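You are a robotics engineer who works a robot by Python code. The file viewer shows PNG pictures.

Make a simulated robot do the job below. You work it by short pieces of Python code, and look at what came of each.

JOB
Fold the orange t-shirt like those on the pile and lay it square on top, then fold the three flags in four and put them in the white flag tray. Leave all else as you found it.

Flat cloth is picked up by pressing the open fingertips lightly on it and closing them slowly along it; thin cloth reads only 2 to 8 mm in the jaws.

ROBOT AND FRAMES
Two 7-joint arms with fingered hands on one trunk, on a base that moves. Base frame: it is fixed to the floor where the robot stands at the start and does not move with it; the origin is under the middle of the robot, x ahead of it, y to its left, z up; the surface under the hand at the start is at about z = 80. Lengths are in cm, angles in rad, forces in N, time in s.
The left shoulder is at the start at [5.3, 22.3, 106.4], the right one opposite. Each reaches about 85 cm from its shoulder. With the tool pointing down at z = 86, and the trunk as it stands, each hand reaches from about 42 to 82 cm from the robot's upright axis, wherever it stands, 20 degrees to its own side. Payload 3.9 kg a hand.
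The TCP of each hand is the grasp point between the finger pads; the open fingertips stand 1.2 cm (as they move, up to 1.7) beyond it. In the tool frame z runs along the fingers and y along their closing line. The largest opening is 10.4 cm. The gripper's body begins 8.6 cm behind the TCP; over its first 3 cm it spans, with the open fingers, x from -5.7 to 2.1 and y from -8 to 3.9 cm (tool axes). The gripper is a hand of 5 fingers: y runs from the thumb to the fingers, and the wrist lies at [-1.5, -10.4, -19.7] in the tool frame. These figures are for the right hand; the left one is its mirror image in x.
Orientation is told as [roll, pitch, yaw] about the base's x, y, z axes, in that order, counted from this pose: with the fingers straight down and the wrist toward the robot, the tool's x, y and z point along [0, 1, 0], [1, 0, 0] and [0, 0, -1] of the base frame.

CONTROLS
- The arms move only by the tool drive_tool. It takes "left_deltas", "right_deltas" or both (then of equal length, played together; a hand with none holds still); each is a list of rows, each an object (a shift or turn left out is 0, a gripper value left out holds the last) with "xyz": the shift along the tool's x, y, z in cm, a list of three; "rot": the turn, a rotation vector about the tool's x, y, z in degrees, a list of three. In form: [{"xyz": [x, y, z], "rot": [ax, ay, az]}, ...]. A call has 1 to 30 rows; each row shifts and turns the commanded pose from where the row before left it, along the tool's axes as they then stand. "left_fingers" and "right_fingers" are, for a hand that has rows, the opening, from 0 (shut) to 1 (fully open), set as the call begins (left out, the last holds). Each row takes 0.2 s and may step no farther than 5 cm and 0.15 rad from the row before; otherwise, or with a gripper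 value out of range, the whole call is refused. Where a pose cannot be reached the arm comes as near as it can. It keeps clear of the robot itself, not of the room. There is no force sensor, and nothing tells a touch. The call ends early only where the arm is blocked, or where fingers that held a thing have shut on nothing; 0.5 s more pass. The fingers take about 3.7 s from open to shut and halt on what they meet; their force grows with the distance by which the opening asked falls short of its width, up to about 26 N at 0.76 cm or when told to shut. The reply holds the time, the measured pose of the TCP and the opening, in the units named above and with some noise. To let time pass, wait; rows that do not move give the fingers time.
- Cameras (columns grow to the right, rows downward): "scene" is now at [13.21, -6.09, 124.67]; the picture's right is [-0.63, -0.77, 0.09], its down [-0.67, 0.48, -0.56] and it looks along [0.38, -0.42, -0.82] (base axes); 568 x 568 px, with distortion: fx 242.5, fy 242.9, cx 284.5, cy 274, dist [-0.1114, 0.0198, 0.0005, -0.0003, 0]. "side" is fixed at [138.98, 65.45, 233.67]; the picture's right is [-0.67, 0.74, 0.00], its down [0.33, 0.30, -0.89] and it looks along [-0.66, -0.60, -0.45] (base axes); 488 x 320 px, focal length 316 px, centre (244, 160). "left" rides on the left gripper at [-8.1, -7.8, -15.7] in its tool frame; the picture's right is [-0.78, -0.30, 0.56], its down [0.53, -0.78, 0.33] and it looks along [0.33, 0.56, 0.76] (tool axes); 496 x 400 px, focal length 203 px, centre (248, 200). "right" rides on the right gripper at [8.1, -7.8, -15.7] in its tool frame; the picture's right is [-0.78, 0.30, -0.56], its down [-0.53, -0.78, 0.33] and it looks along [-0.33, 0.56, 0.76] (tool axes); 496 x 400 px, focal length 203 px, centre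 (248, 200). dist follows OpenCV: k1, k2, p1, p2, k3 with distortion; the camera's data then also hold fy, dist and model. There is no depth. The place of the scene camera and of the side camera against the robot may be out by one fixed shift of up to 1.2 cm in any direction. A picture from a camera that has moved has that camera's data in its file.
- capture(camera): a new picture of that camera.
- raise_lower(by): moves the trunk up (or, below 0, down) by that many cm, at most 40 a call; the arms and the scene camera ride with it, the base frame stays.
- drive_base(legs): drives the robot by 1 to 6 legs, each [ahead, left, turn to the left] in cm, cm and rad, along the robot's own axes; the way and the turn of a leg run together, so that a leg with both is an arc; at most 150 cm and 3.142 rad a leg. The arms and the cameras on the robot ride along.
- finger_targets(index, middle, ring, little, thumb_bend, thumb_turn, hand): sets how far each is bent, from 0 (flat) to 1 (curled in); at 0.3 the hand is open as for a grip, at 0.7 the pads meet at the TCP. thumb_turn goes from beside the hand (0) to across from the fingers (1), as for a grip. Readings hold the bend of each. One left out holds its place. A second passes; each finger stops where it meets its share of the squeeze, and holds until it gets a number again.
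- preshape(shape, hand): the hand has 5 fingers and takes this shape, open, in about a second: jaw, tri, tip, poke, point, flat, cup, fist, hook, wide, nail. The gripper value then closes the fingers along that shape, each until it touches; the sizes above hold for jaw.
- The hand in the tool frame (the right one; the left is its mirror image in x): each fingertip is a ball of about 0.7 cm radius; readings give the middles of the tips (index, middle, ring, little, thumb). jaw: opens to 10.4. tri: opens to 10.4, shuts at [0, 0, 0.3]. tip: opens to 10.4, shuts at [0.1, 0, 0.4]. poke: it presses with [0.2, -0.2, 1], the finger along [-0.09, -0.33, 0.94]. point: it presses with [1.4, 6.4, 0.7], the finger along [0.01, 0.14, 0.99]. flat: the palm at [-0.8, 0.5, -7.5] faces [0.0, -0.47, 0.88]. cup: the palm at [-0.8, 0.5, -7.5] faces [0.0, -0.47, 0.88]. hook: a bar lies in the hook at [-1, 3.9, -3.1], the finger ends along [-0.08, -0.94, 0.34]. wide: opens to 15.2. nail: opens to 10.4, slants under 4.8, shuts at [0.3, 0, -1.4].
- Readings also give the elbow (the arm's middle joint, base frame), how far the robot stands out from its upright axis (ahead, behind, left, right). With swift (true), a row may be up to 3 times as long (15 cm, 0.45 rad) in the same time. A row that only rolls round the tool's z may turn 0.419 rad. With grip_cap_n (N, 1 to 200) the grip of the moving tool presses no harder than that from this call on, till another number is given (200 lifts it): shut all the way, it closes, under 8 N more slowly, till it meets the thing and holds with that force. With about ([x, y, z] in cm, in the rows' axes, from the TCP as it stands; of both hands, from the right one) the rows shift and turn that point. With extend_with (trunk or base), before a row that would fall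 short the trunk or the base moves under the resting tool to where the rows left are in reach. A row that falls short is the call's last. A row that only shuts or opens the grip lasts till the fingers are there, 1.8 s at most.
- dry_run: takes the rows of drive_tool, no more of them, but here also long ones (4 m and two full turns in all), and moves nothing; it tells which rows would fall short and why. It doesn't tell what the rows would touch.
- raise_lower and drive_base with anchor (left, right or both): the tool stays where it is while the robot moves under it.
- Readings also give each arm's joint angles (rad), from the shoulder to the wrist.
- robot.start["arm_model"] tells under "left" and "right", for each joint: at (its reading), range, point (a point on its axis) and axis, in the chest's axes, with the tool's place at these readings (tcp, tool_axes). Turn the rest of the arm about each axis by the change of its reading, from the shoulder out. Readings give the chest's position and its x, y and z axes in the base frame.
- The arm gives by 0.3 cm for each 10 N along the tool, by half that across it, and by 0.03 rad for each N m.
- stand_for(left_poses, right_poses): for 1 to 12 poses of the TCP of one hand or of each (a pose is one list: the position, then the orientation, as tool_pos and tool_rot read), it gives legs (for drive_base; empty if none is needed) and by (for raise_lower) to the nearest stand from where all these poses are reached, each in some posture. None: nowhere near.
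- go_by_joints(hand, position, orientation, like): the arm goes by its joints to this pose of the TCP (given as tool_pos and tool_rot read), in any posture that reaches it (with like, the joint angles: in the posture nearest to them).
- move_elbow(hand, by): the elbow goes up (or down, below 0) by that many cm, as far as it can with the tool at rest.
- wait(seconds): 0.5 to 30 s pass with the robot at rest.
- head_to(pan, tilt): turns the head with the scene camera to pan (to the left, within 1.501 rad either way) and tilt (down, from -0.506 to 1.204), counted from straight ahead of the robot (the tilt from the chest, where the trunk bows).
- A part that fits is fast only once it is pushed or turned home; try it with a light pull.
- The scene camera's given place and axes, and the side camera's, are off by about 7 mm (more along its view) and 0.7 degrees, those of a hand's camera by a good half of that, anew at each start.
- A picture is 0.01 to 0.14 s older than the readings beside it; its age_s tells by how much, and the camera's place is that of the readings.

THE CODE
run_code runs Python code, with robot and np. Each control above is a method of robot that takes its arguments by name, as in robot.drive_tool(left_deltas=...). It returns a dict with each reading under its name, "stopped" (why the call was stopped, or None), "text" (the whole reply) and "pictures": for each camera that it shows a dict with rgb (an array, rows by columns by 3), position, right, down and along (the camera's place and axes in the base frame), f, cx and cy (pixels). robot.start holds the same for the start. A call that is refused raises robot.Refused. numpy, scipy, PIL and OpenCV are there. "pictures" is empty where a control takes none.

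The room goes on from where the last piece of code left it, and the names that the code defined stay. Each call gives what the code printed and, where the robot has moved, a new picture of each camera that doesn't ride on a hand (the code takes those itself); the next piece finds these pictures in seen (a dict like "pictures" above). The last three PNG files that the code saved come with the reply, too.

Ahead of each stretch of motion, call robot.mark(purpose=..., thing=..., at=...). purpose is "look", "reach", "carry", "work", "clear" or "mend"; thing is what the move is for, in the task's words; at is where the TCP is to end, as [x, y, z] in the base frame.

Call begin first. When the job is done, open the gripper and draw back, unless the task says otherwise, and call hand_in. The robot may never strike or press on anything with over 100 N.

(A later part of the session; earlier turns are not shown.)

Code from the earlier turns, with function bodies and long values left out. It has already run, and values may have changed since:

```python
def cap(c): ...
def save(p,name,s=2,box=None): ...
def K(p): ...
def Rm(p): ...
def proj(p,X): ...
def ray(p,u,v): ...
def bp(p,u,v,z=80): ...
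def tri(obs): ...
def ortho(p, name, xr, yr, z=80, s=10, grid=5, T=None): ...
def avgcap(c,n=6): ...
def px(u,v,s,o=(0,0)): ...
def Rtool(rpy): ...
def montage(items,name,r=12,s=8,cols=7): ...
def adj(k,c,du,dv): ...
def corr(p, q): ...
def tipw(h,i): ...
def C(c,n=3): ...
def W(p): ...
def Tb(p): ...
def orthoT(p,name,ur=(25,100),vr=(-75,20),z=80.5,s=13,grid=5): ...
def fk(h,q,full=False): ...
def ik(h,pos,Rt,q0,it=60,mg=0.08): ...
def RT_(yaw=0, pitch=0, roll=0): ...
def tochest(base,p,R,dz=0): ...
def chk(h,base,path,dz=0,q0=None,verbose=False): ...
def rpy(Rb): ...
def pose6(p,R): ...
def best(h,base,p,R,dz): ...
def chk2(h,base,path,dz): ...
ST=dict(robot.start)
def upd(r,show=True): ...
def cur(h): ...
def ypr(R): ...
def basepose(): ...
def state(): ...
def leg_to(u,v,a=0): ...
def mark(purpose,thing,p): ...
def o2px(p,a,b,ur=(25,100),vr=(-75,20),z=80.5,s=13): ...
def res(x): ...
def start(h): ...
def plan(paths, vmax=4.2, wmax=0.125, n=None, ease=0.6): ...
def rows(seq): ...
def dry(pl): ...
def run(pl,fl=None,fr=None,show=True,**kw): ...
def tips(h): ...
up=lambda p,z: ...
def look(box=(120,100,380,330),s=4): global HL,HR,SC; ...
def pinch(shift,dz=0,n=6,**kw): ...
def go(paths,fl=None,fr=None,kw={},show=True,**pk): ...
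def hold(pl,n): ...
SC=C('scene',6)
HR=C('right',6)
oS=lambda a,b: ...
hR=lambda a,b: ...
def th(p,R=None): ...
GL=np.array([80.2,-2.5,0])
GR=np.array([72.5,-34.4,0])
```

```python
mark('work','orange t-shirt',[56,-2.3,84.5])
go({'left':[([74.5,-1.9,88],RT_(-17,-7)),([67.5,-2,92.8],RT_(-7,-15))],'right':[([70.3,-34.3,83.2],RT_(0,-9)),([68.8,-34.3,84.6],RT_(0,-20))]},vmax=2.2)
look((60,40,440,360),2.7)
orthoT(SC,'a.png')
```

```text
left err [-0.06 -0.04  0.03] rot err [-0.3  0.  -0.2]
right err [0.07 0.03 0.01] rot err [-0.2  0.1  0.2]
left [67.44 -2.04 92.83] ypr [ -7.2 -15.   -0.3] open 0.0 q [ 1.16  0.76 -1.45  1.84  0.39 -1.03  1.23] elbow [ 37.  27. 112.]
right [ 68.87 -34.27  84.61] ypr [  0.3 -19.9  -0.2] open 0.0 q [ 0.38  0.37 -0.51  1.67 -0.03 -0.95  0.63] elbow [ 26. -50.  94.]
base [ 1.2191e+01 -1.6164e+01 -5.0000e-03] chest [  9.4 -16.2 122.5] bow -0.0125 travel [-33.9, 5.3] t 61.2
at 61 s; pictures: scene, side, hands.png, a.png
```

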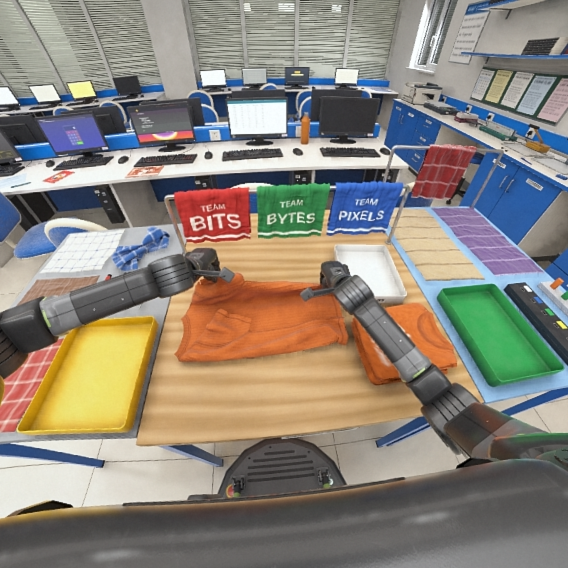

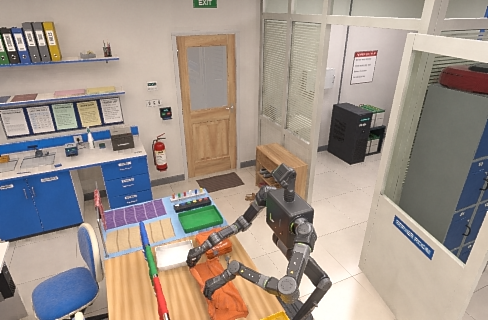

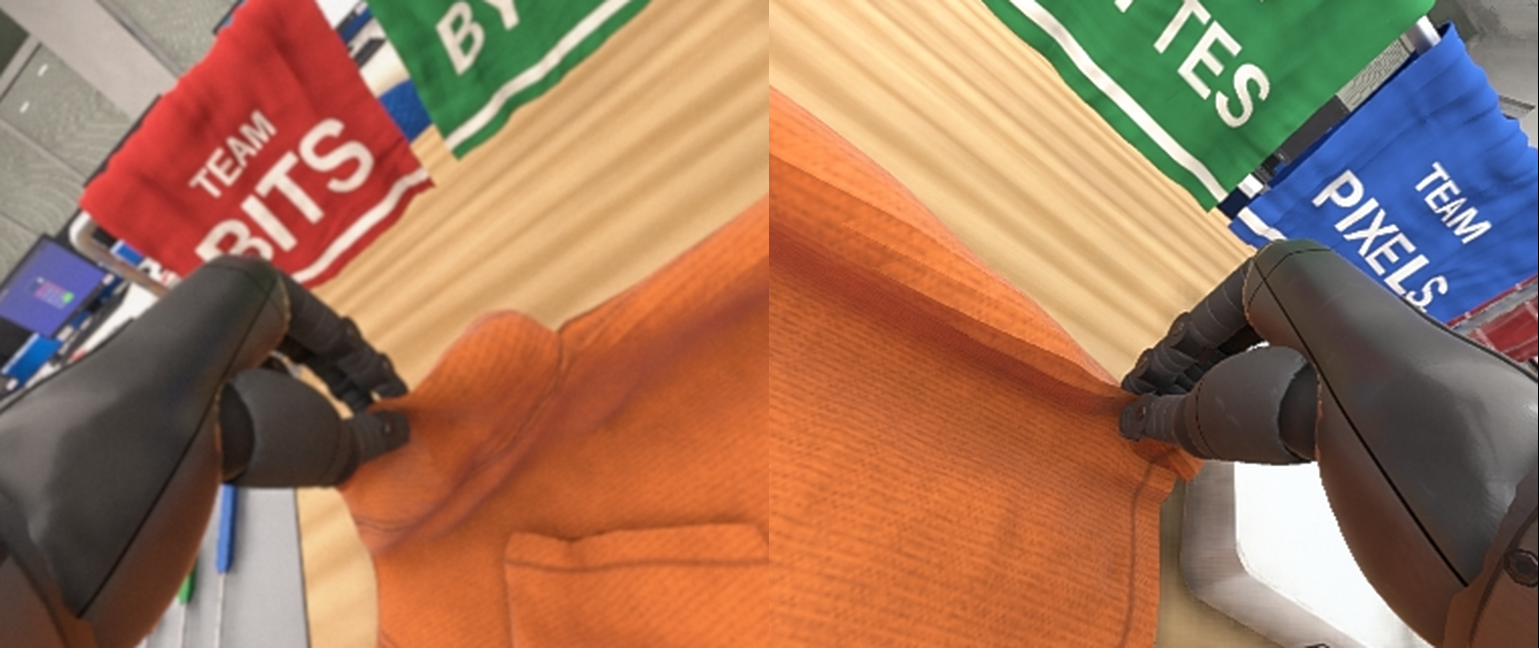

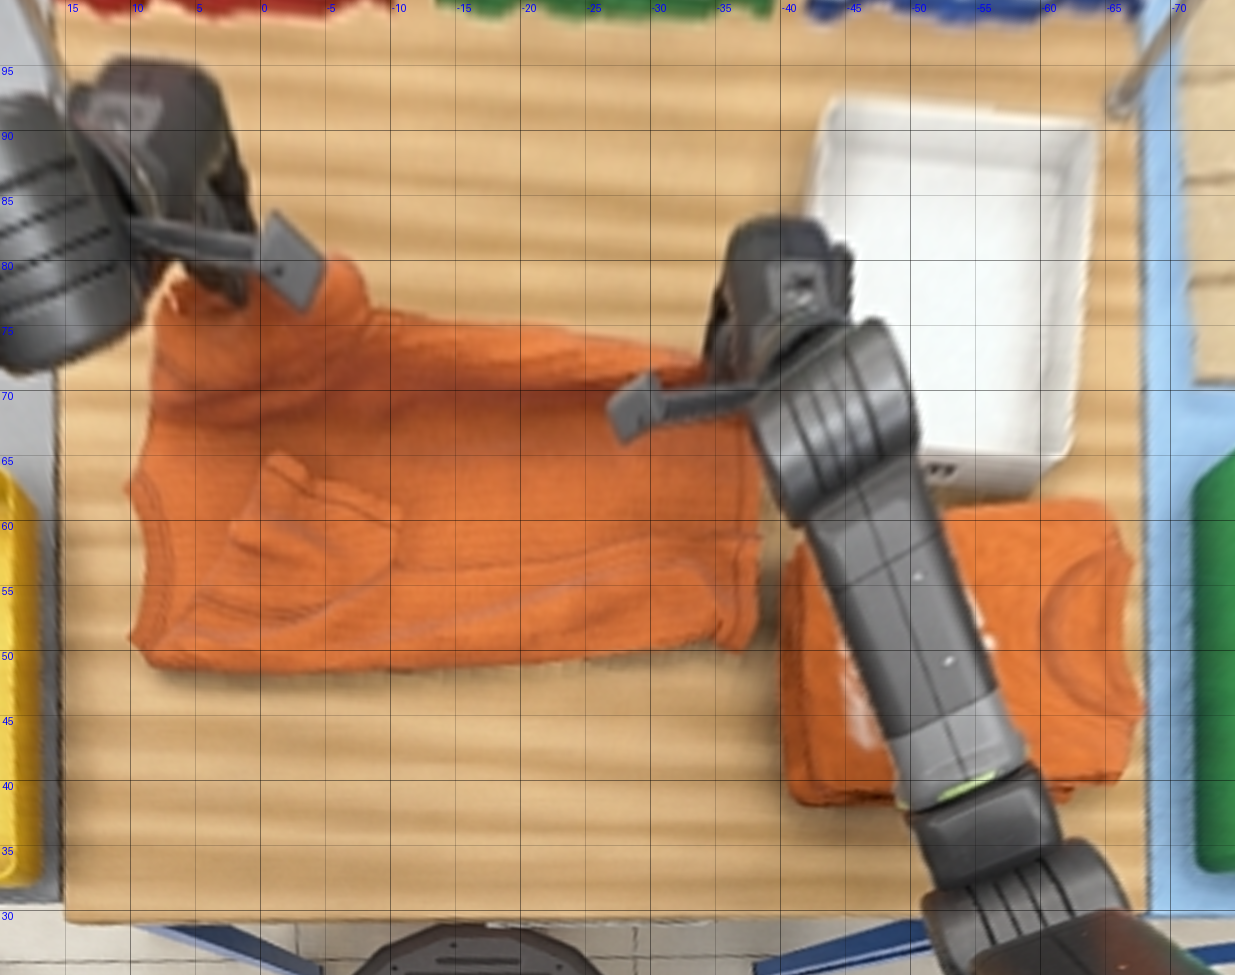

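```python
go({'left':[([60.5,-2.1,89.5],RT_(3,-23)),([56,-2.3,85],RT_(10,-30))],'right':[([66.8,-34.3,84.5],RT_(0,-30)),([65,-34.3,83.5],RT_(0,-38))]},vmax=2.2)
look((60,40,440,360),2.7)
orthoT(SC,'a.png',(40,80),(-45,18),z=81.5,s=20); orthoT(C('side',4),'b.png',(40,80),(-45,18),z=81.5,s=20)
```

```text
left err [ 0.04 -0.04  0.03] rot err [-0.2  0.1 -0.3]
right err [0.06 0.04 0.03] rot err [-0.   0.1  0.3]
left [56.04 -2.34 85.03] ypr [  9.9 -29.9  -0.2] open 0.0 q [ 0.78  0.69 -1.59  2.05 -0.4  -1.54  1.74] elbow [ 32.  25. 103.]
right [ 65.06 -34.26  83.53] ypr [  0.3 -37.9  -0. ] open 0.0 q [ 0.07  0.3  -0.38  1.75 -0.51 -0.56  0.84] elbow [ 17. -47.  91.]
base [ 1.2191e+01 -1.6164e+01 -5.0000e-03] chest [  9.3 -16.2 122.5] bow -0.0115 travel [-33.9, 5.3] t 64.6
at 65 s; pictures: scene, side, hands.png, a.png, b.png
```

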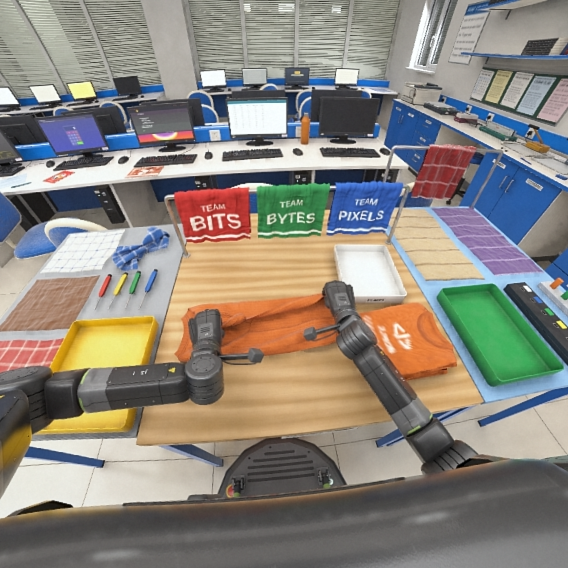

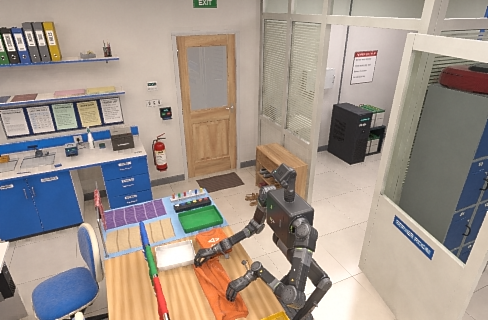

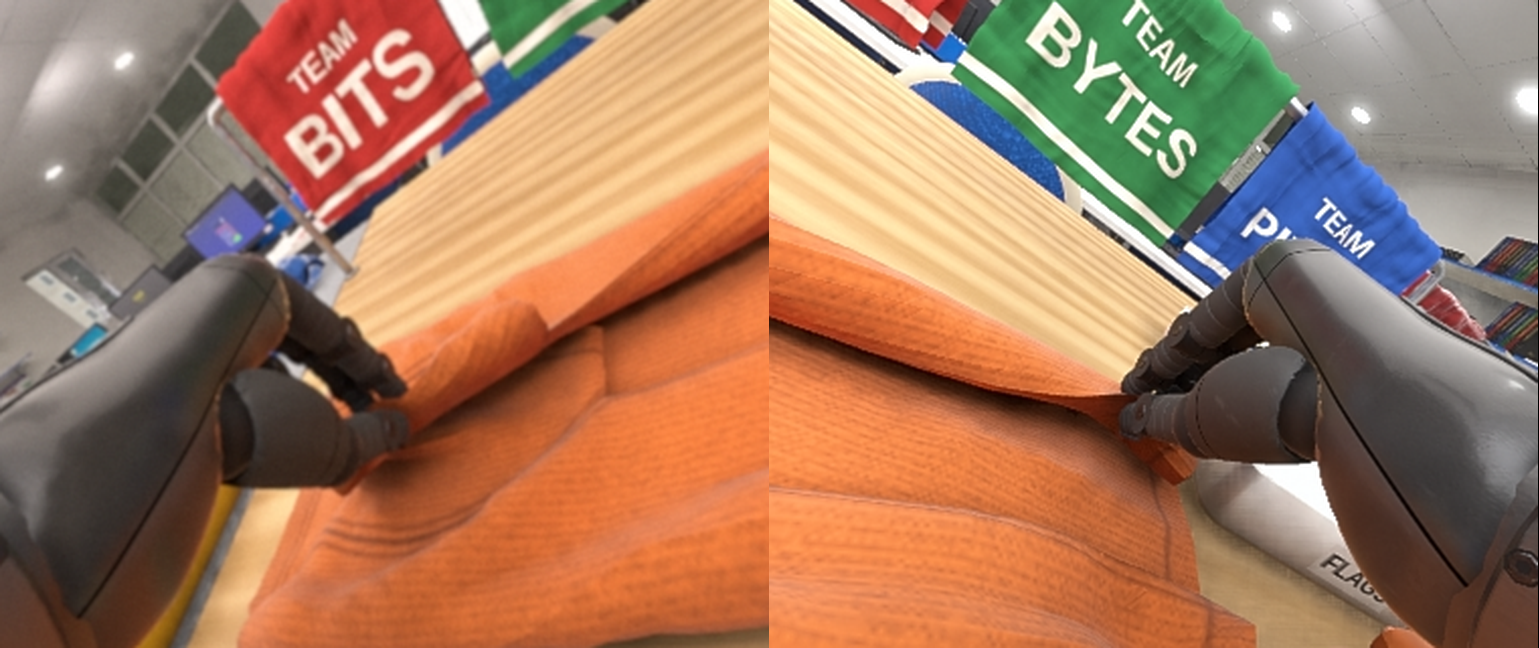

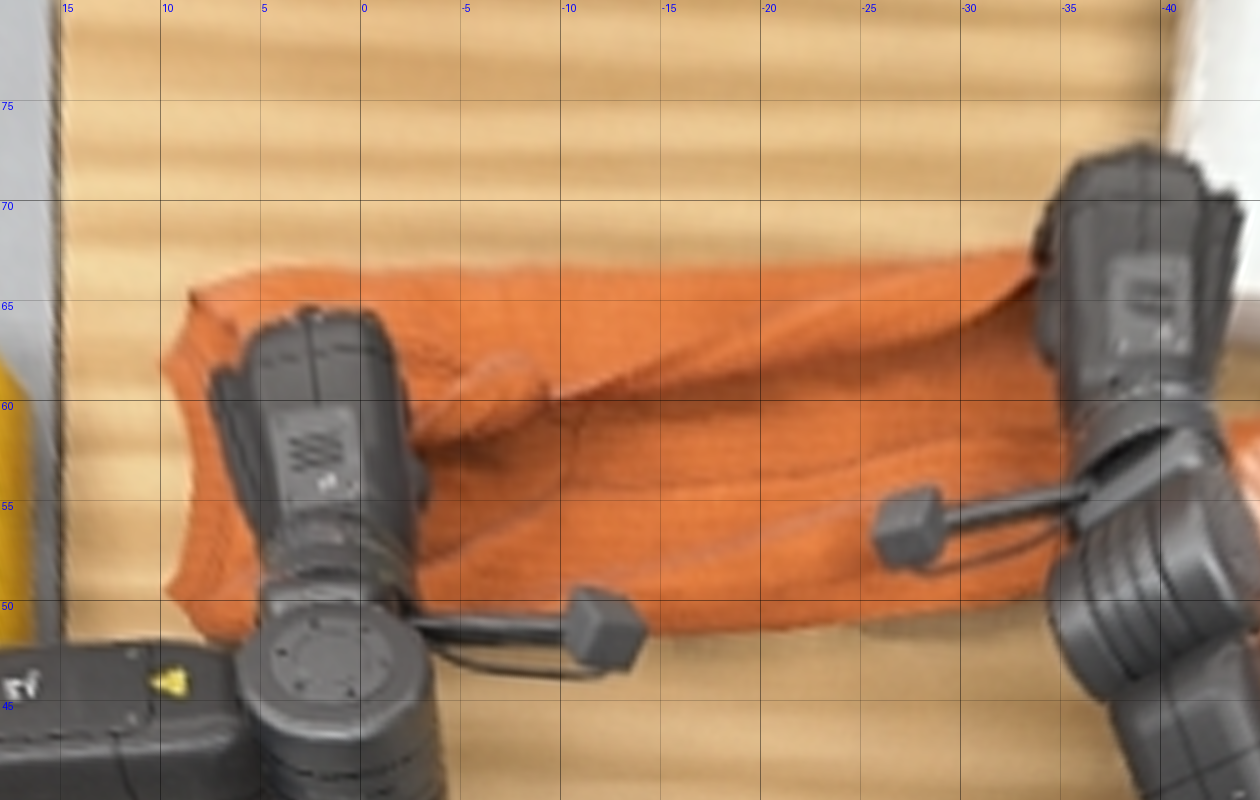

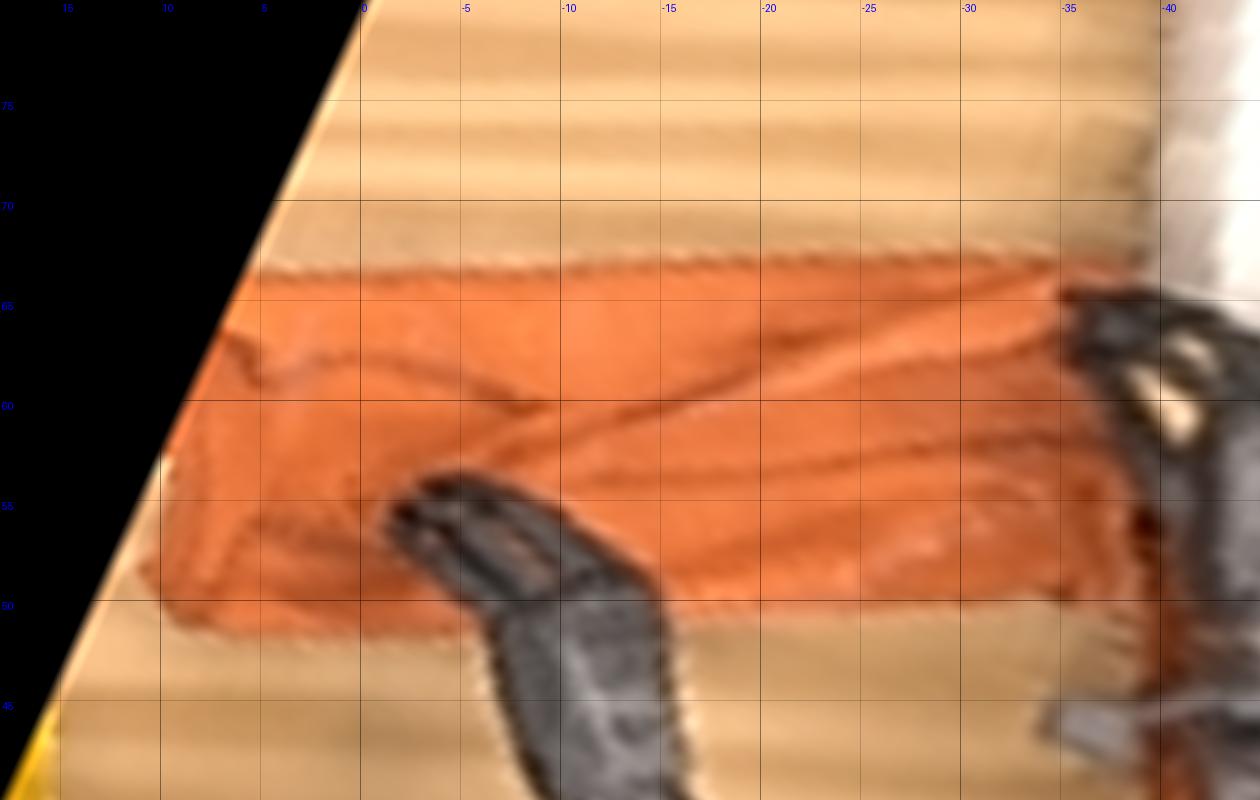

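```python
go({'left':[([57.2,-2.3,83.9],RT_(10,-26))],'right':[([66.4,-34.3,83.0],RT_(0,-33))]},vmax=1.0,show=False)
mark('clear','orange t-shirt',[50,-1,91])
def ft(p,R,x=0): return (np.array(p,float)-R@np.array([x,2.1,0.4]),R)
pl=plan({'left':[ft([57.6,-2.1,84.1],RT_(10,-8)),ft([53.5,-2.3,84.0],RT_(8,8)),ft([51,-2.3,85.5],RT_(5,10)),([49,0,92],RT_(-10,5))],
         'right':[ft([66.8,-34.3,83.0],RT_(0,-10)),ft([63.3,-34.5,82.9],RT_(0,8)),ft([60.5,-34.7,83.8],RT_(3,12)),([56,-34,92],RT_(20,5))]},vmax=1.8,wmax=0.12)
dry(pl)
run(hold(pl,2),0.27,0.27)
look((60,40,440,360),2.7)
orthoT(SC,'a.png',(40,80),(-45,18),z=81.5,s=20); orthoT(C('side',4),'b.png',(40,80),(-45,18),z=81.5,s=20)
```

```text
15 rows: every row is in reach
left fingertips at the last pose, as now bent (base frame): [[44.9, -20.8, 91.5], [45.8, -19.3, 91.5], [46.4, -17.7, 92.0], [47.5, -16.6, 93.2], [44.2, -19.4, 91.7]]
right fingertips at the last pose, as now bent (base frame): [[37.9, -53.3, 91.5], [37.6, -55.0, 91.4], [37.0, -56.6, 91.9], [37.3, -58.1, 93.2], [36.5, -53.8, 91.6]]
left err [ 0.04 -0.    0.03] rot err [-0.3  0.  -0. ]
right err [0.09 0.06 0.  ] rot err [-0.1 -0.2 -0.1]
left [49.04 -0.   92.03] ypr [-10.    5.   -0.3] open 2.81 q [ 1.03  0.96 -1.33  2.31  0.68 -1.37  1.18] elbow [ 31.  32. 112.]
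right [ 56.09 -33.94  92.  ] ypr [19.9  4.9 -0.1] open 2.73 q [ 0.48  0.53 -0.44  2.04  0.6  -1.6   0.31] elbow [ 28. -55.  98.]
base [ 1.2191e+01 -1.6164e+01 -5.0000e-03] chest [  9.3 -16.2 122.5] bow -0.0117 travel [-33.9, 5.3] t 70.1
at 70 s; pictures: scene, side, hands.png, a.png, b.png
```

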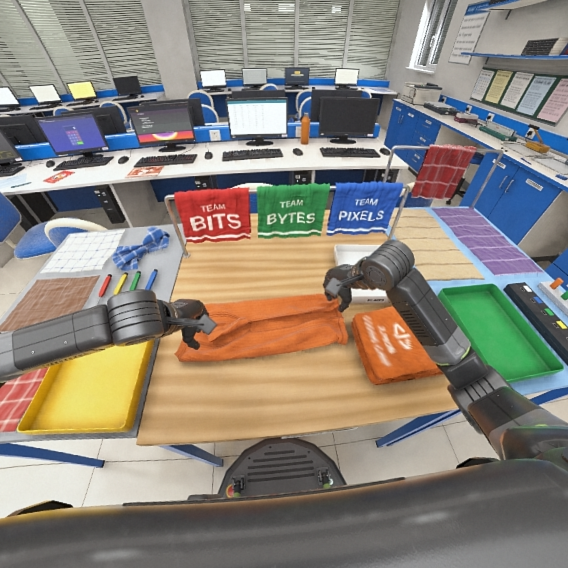

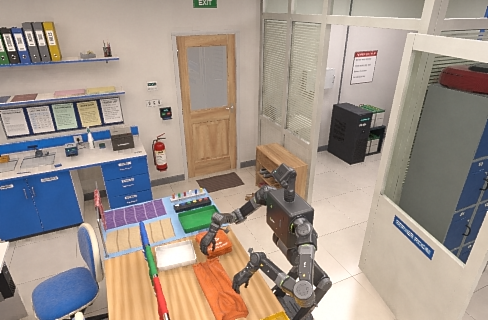

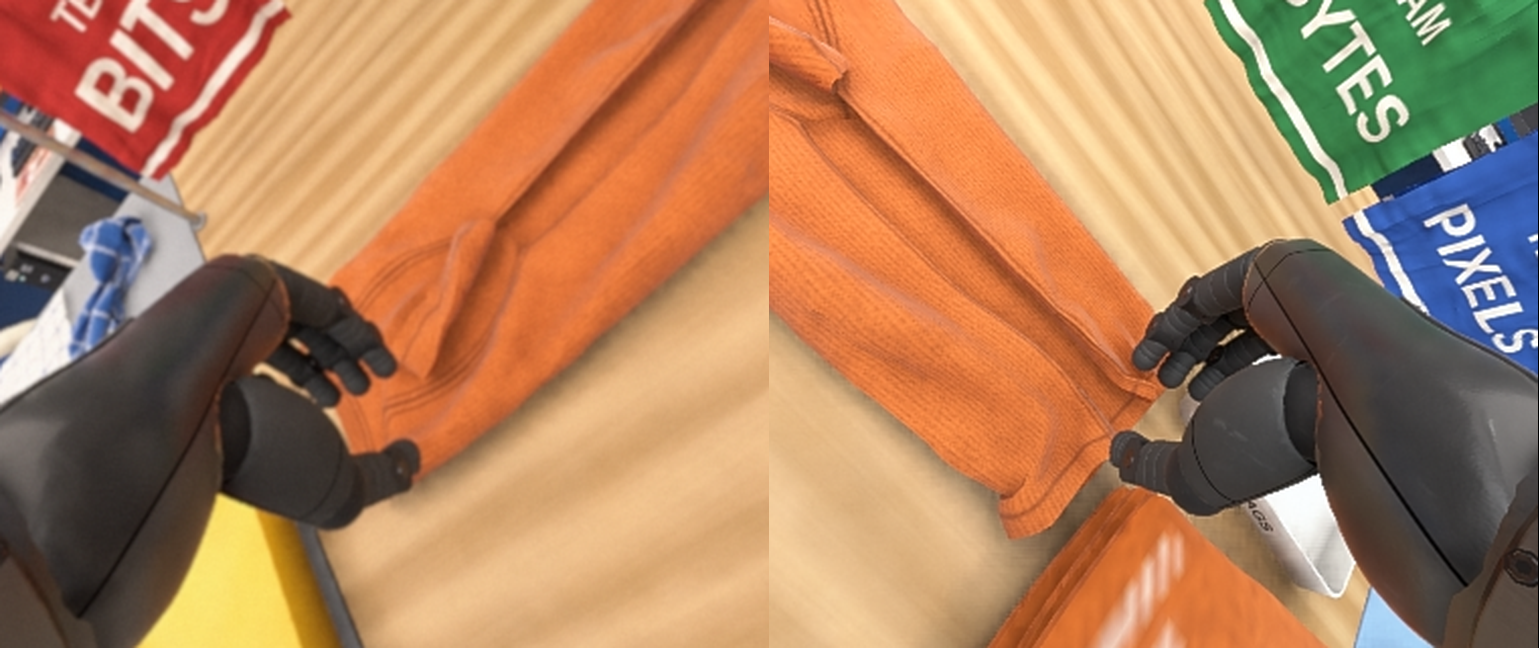

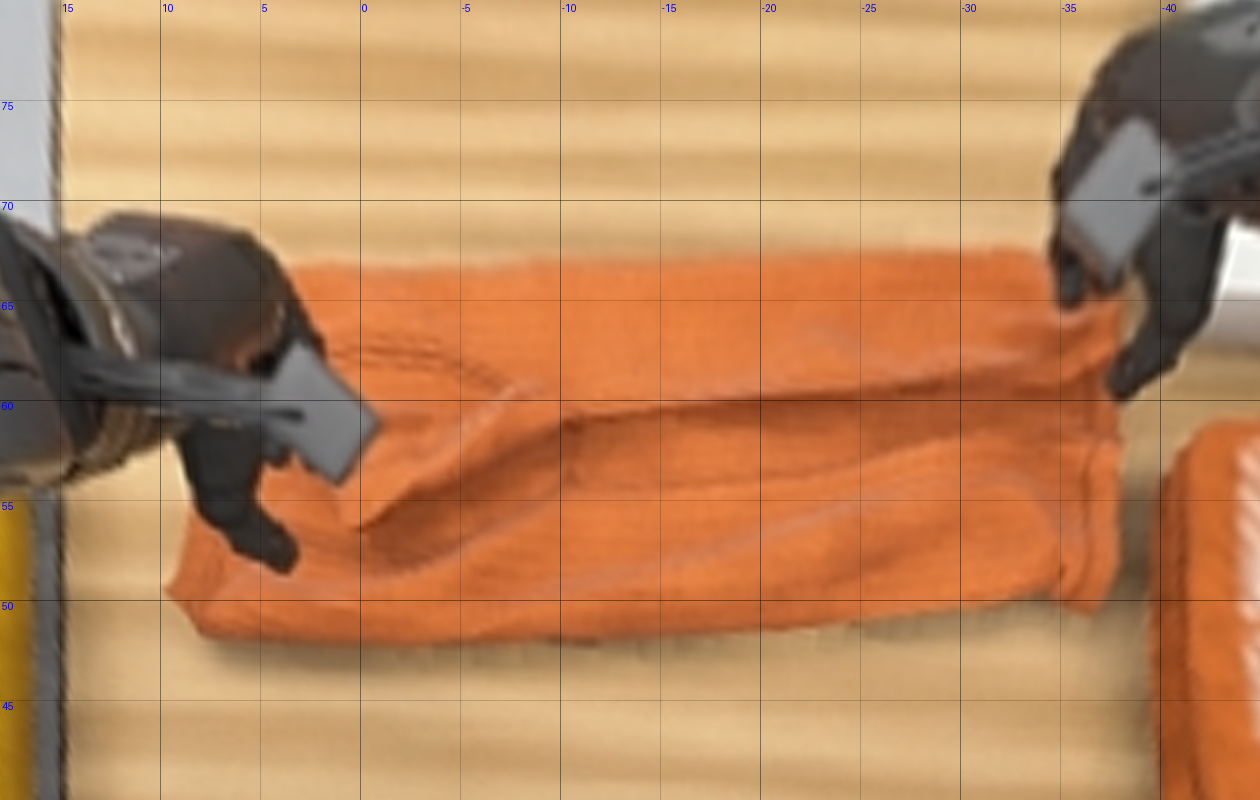

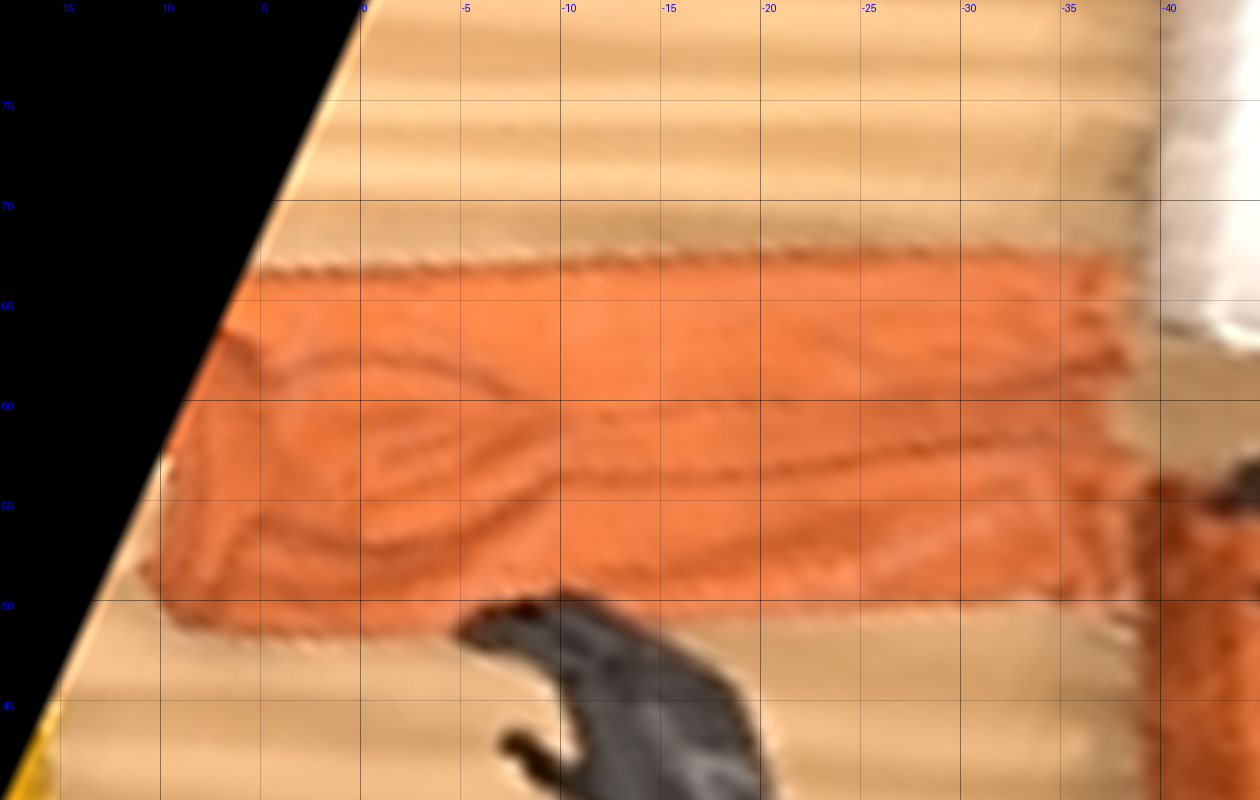

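```python
GL=np.array([63.6,4.9,0]); GR=np.array([50.6,4.9,0])
test={'left':[([58,5,91],RT_(-55)),(up(GL,81.5),RT_(-88)),([63.6,9,86],RT_(-88)),([64,-10,102],RT_(-88,6)),([64.8,-29,85],RT_(-86,14))],
      'right':[([52,-14,92],RT_(60)),(up(GR,81.5),RT_(92)),([50.6,9,86],RT_(92)),([51,-10,102],RT_(92,-8)),([51.8,-29,85],RT_(92,-18))]}
dry(plan(test))
mark('reach','orange t-shirt',up(GL,81.7))
go({'left':[([59,5,91],RT_(-60)),(up(GL,86),RT_(-88))],'right':[([52,-12,91.5],RT_(65)),(up(GR,86),RT_(92))]},0.44,0.44,vmax=4)
look((60,40,440,360),2.7)
orthoT(HL,'a.png',(44,70),(-14,14),z=81.5,s=30,grid=2); orthoT(HR,'b.png',(44,70),(-14,14),z=81.5,s=30,grid=2)
```

```text
35 rows: every row is in reach
left fingertips at the last pose, as now bent (base frame): [[46.2, -54.6, 84.1], [47.8, -55.1, 84.2], [49.2, -55.8, 84.5], [50.5, -56.8, 85.6], [48.2, -50.8, 85.3]]
right fingertips at the last pose, as now bent (base frame): [[35.8, -45.3, 85.3], [37.4, -46.0, 85.3], [38.8, -46.7, 85.7], [40.2, -47.4, 87.0], [34.8, -49.4, 84.1]]
left err [ 0.12  0.11 -0.01] rot err [-0.2 -0.1  0.2]
right err [ 0.12  0.06 -0.08] rot err [ 0.  -0.1 -0. ]
left [63.72  5.01 85.99] ypr [-87.8  -0.2   0.1] open 4.48 q [ 1.12  0.72 -1.29  1.18  1.89 -1.16 -1.28] elbow [ 37.  26. 111.]
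right [50.72  4.96 85.92] ypr [92.   0.  -0.1] open 4.4 q [ 0.94 -0.12 -1.23  1.23  1.11 -1.09 -0.48] elbow [ 39. -33. 104.]
base [ 1.2191e+01 -1.6164e+01 -5.0000e-03] chest [  9.5 -16.  122.5] bow -0.013 travel [-33.9, 5.3] t 74.1
at 74 s; pictures: scene, side, hands.png, a.png, b.png
```

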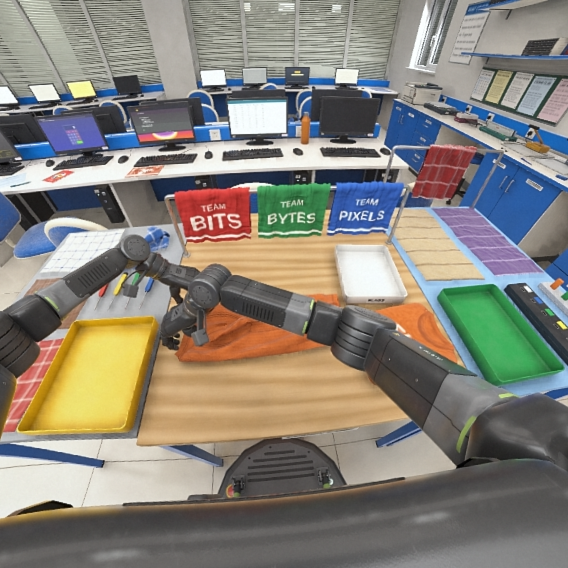

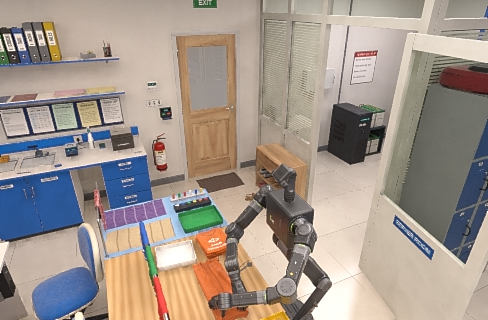

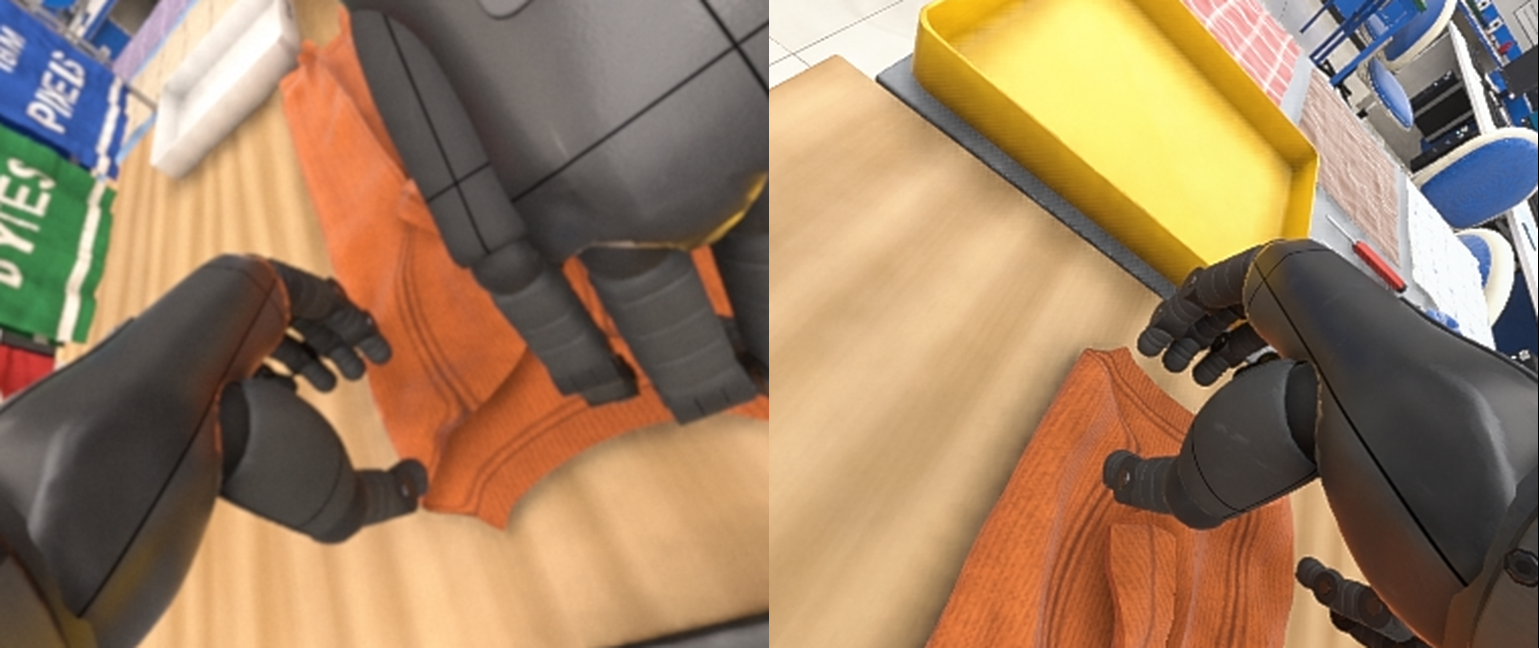

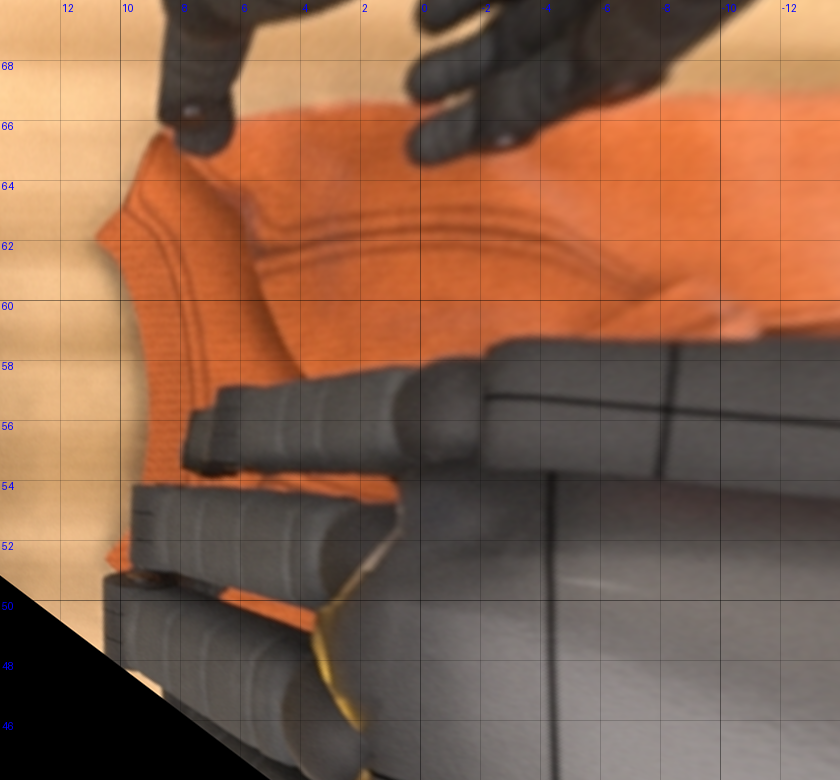

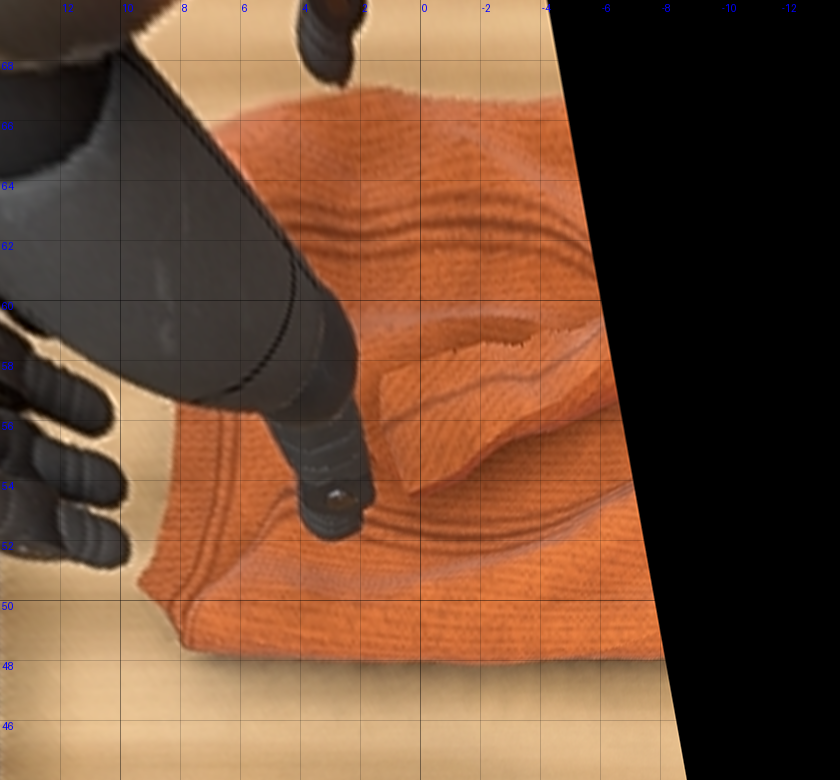

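```python
GL=np.array([63.8,4.5,0]); GR=np.array([50.4,4.5,0])
go({'left':[(up(GL,81.4),RT_(-88))],'right':[(up(GR,81.45),RT_(92))]},vmax=1.3,ease=0.9)
look()
```

```text
left err [0.16 0.08 0.13] rot err [-0.4 -0.2  0.2]
right err [0.05 0.05 0.04] rot err [ 0.  -0.1 -0.2]
left [63.96  4.58 81.53] ypr [-87.8  -0.4   0.2] open 4.48 q [ 1.06  0.66 -1.29  1.06  1.89 -1.11 -1.38] elbow [ 37.  24. 109.]
right [50.45  4.55 81.49] ypr [91.8  0.  -0.1] open 4.43 q [ 1.   -0.09 -1.44  1.15  1.25 -0.9  -0.49] elbow [ 40. -34. 105.]
base [ 1.2191e+01 -1.6164e+01 -5.0000e-03] chest [  9.4 -16.  122.5] bow -0.0122 travel [-33.9, 5.3] t 75.5
at 76 s; pictures: scene, side, hands.png
```

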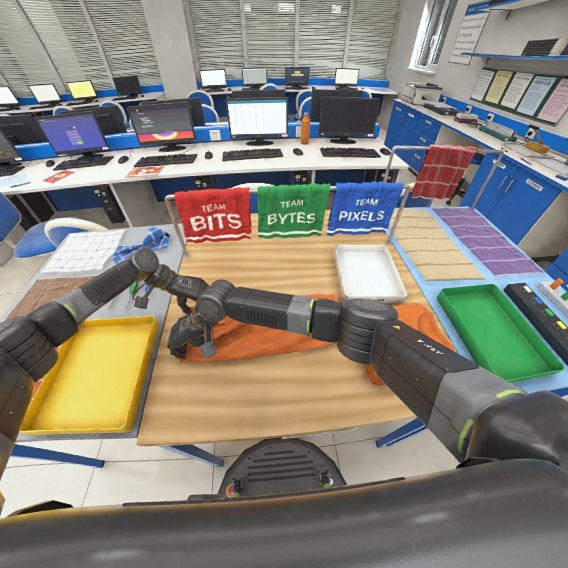

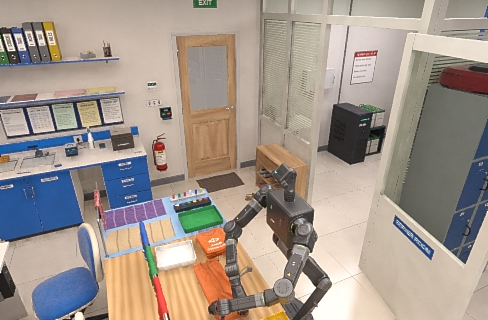

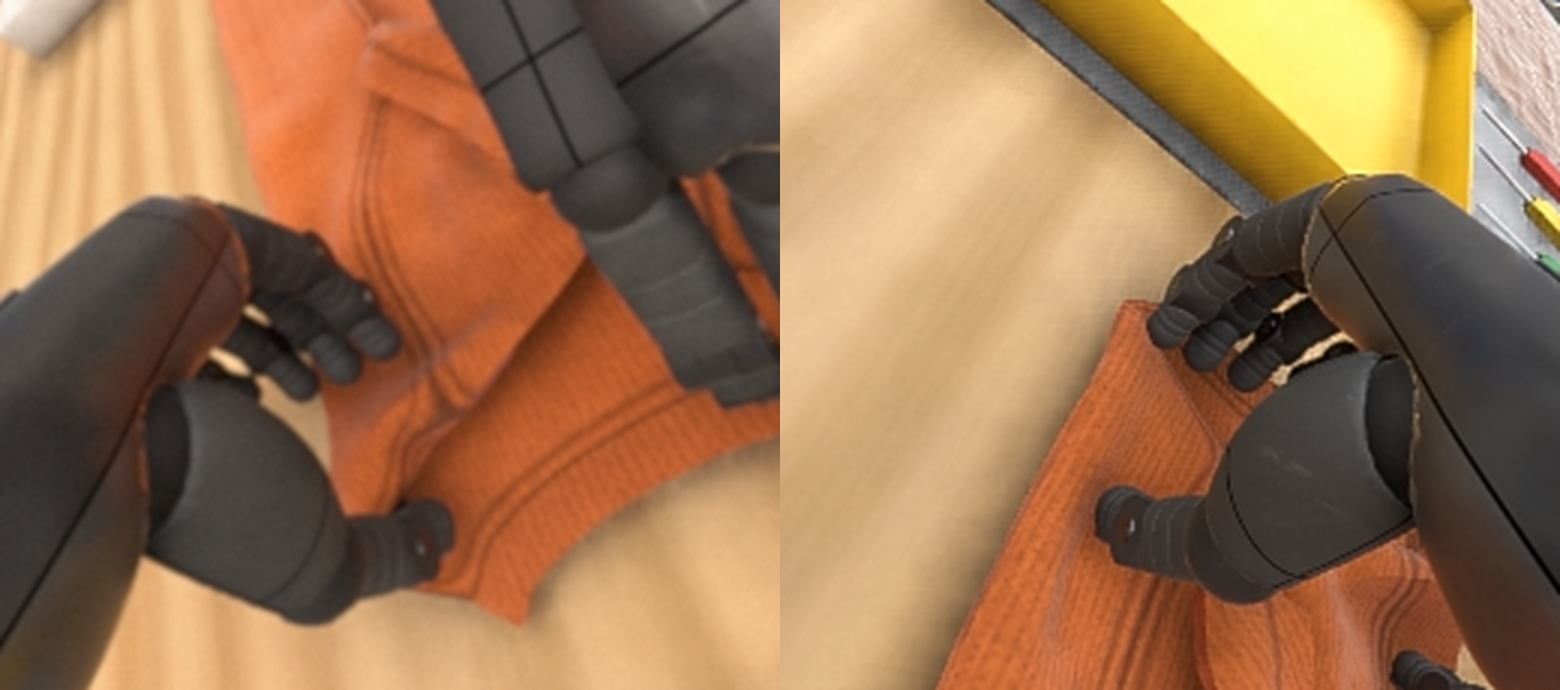

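```python
mark('work','orange t-shirt',up(GL,81.5))
pl={}
for h,dz in [('left',-0.1),('right',-0.22)]:
    p,R=start(h); pl[h]=[(p,R)]+[(p+[0,0,dz],R)]*8
run(pl,0,0,grip_cap_n=8)
for h in['left','right']: print(ST[h+'_fingertips'])
look()
```

```text
left err [ 0.22 -0.12  0.33] rot err [-0.5 -0.2  0.3]
right err [0.13 0.02 0.24] rot err [-0.2 -0.2 -0. ]
left [64.02  4.38 81.63] ypr [-87.7  -0.5   0.2] open 0.0 q [ 1.06  0.65 -1.29  1.06  1.9  -1.11 -1.38] elbow [ 37.  24. 109.]
right [50.53  4.52 81.47] ypr [92.   0.2 -0.2] open 0.11 q [ 1.02 -0.09 -1.47  1.14  1.28 -0.88 -0.48] elbow [ 41. -34. 105.]
base [ 1.2191e+01 -1.6164e+01 -5.0000e-03] chest [  9.4 -16.1 122.5] bow -0.0121 travel [-33.9, 5.3] t 77.7
[[-0.63, 0.76, 0.62], [1.09, 0.76, 0.52], [2.67, 0.02, -0.01], [4.29, 0.52, -1.18], [0.01, -0.88, 0.44]]
[[0.6, 0.27, 0.32], [-1.12, 0.18, 0.25], [-2.84, -0.11, 0.03], [-4.24, 0.19, -1.23], [-0.09, -1.76, 0.35]]
at 78 s; pictures: scene, side, hands.png
```

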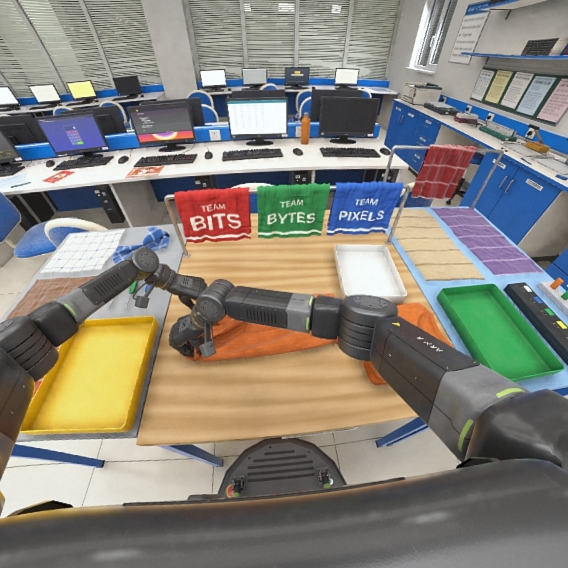

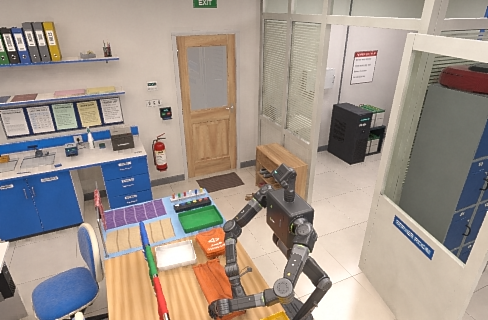

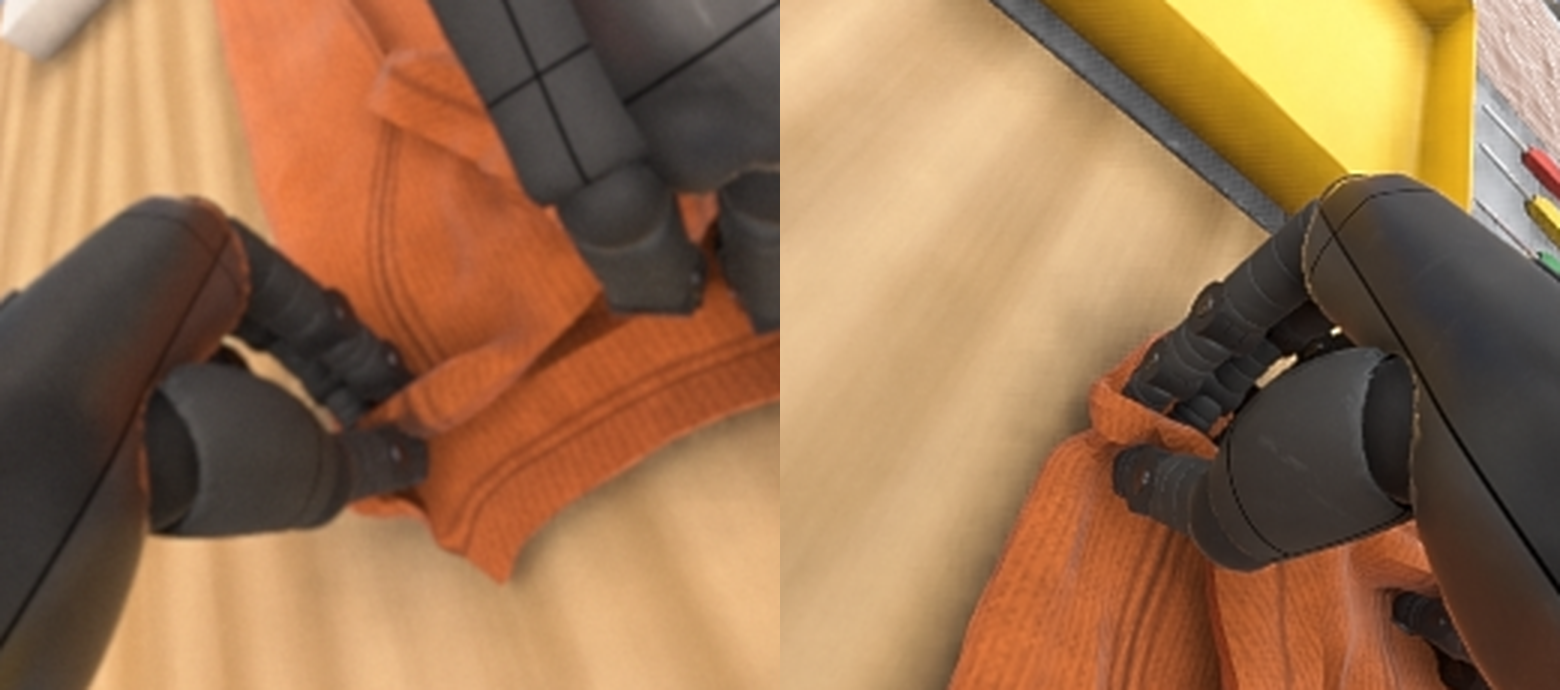

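```python
mark('work','orange t-shirt',[64.5,-29,85])
go({'left':[([63.9,6.3,84.5],RT_(-88,0)),([63.9,5.5,89.5],RT_(-88,2))],'right':[([50.4,6.3,84.5],RT_(92,0)),([50.4,5.5,89.5],RT_(92,-3))]},vmax=2.0)
look((60,40,440,400),2.7)
orthoT(C('side',4),'b.png',(40,80),(-45,18),z=81.5,s=20)
```

```text
left err [0.05 0.04 0.03] rot err [-0.3 -0.   0.3]
right err [ 0.11  0.06 -0.02] rot err [-0.2 -0.  -0.2]
left [63.95  5.54 89.53] ypr [-87.7   1.7  -0. ] open 0.0 q [ 1.18  0.75 -1.29  1.23  1.87 -1.21 -1.21] elbow [ 37.  27. 113.]
right [50.51  5.56 89.48] ypr [91.8 -2.8  0. ] open 0.0 q [ 1.21 -0.05 -1.52  1.3   1.41 -0.87 -0.34] elbow [ 44. -35. 111.]
base [ 1.2191e+01 -1.6164e+01 -5.0000e-03] chest [  9.5 -16.  122.4] bow -0.0133 travel [-33.9, 5.3] t 80.0
at 80 s; pictures: scene, side, hands.png, b.png
```

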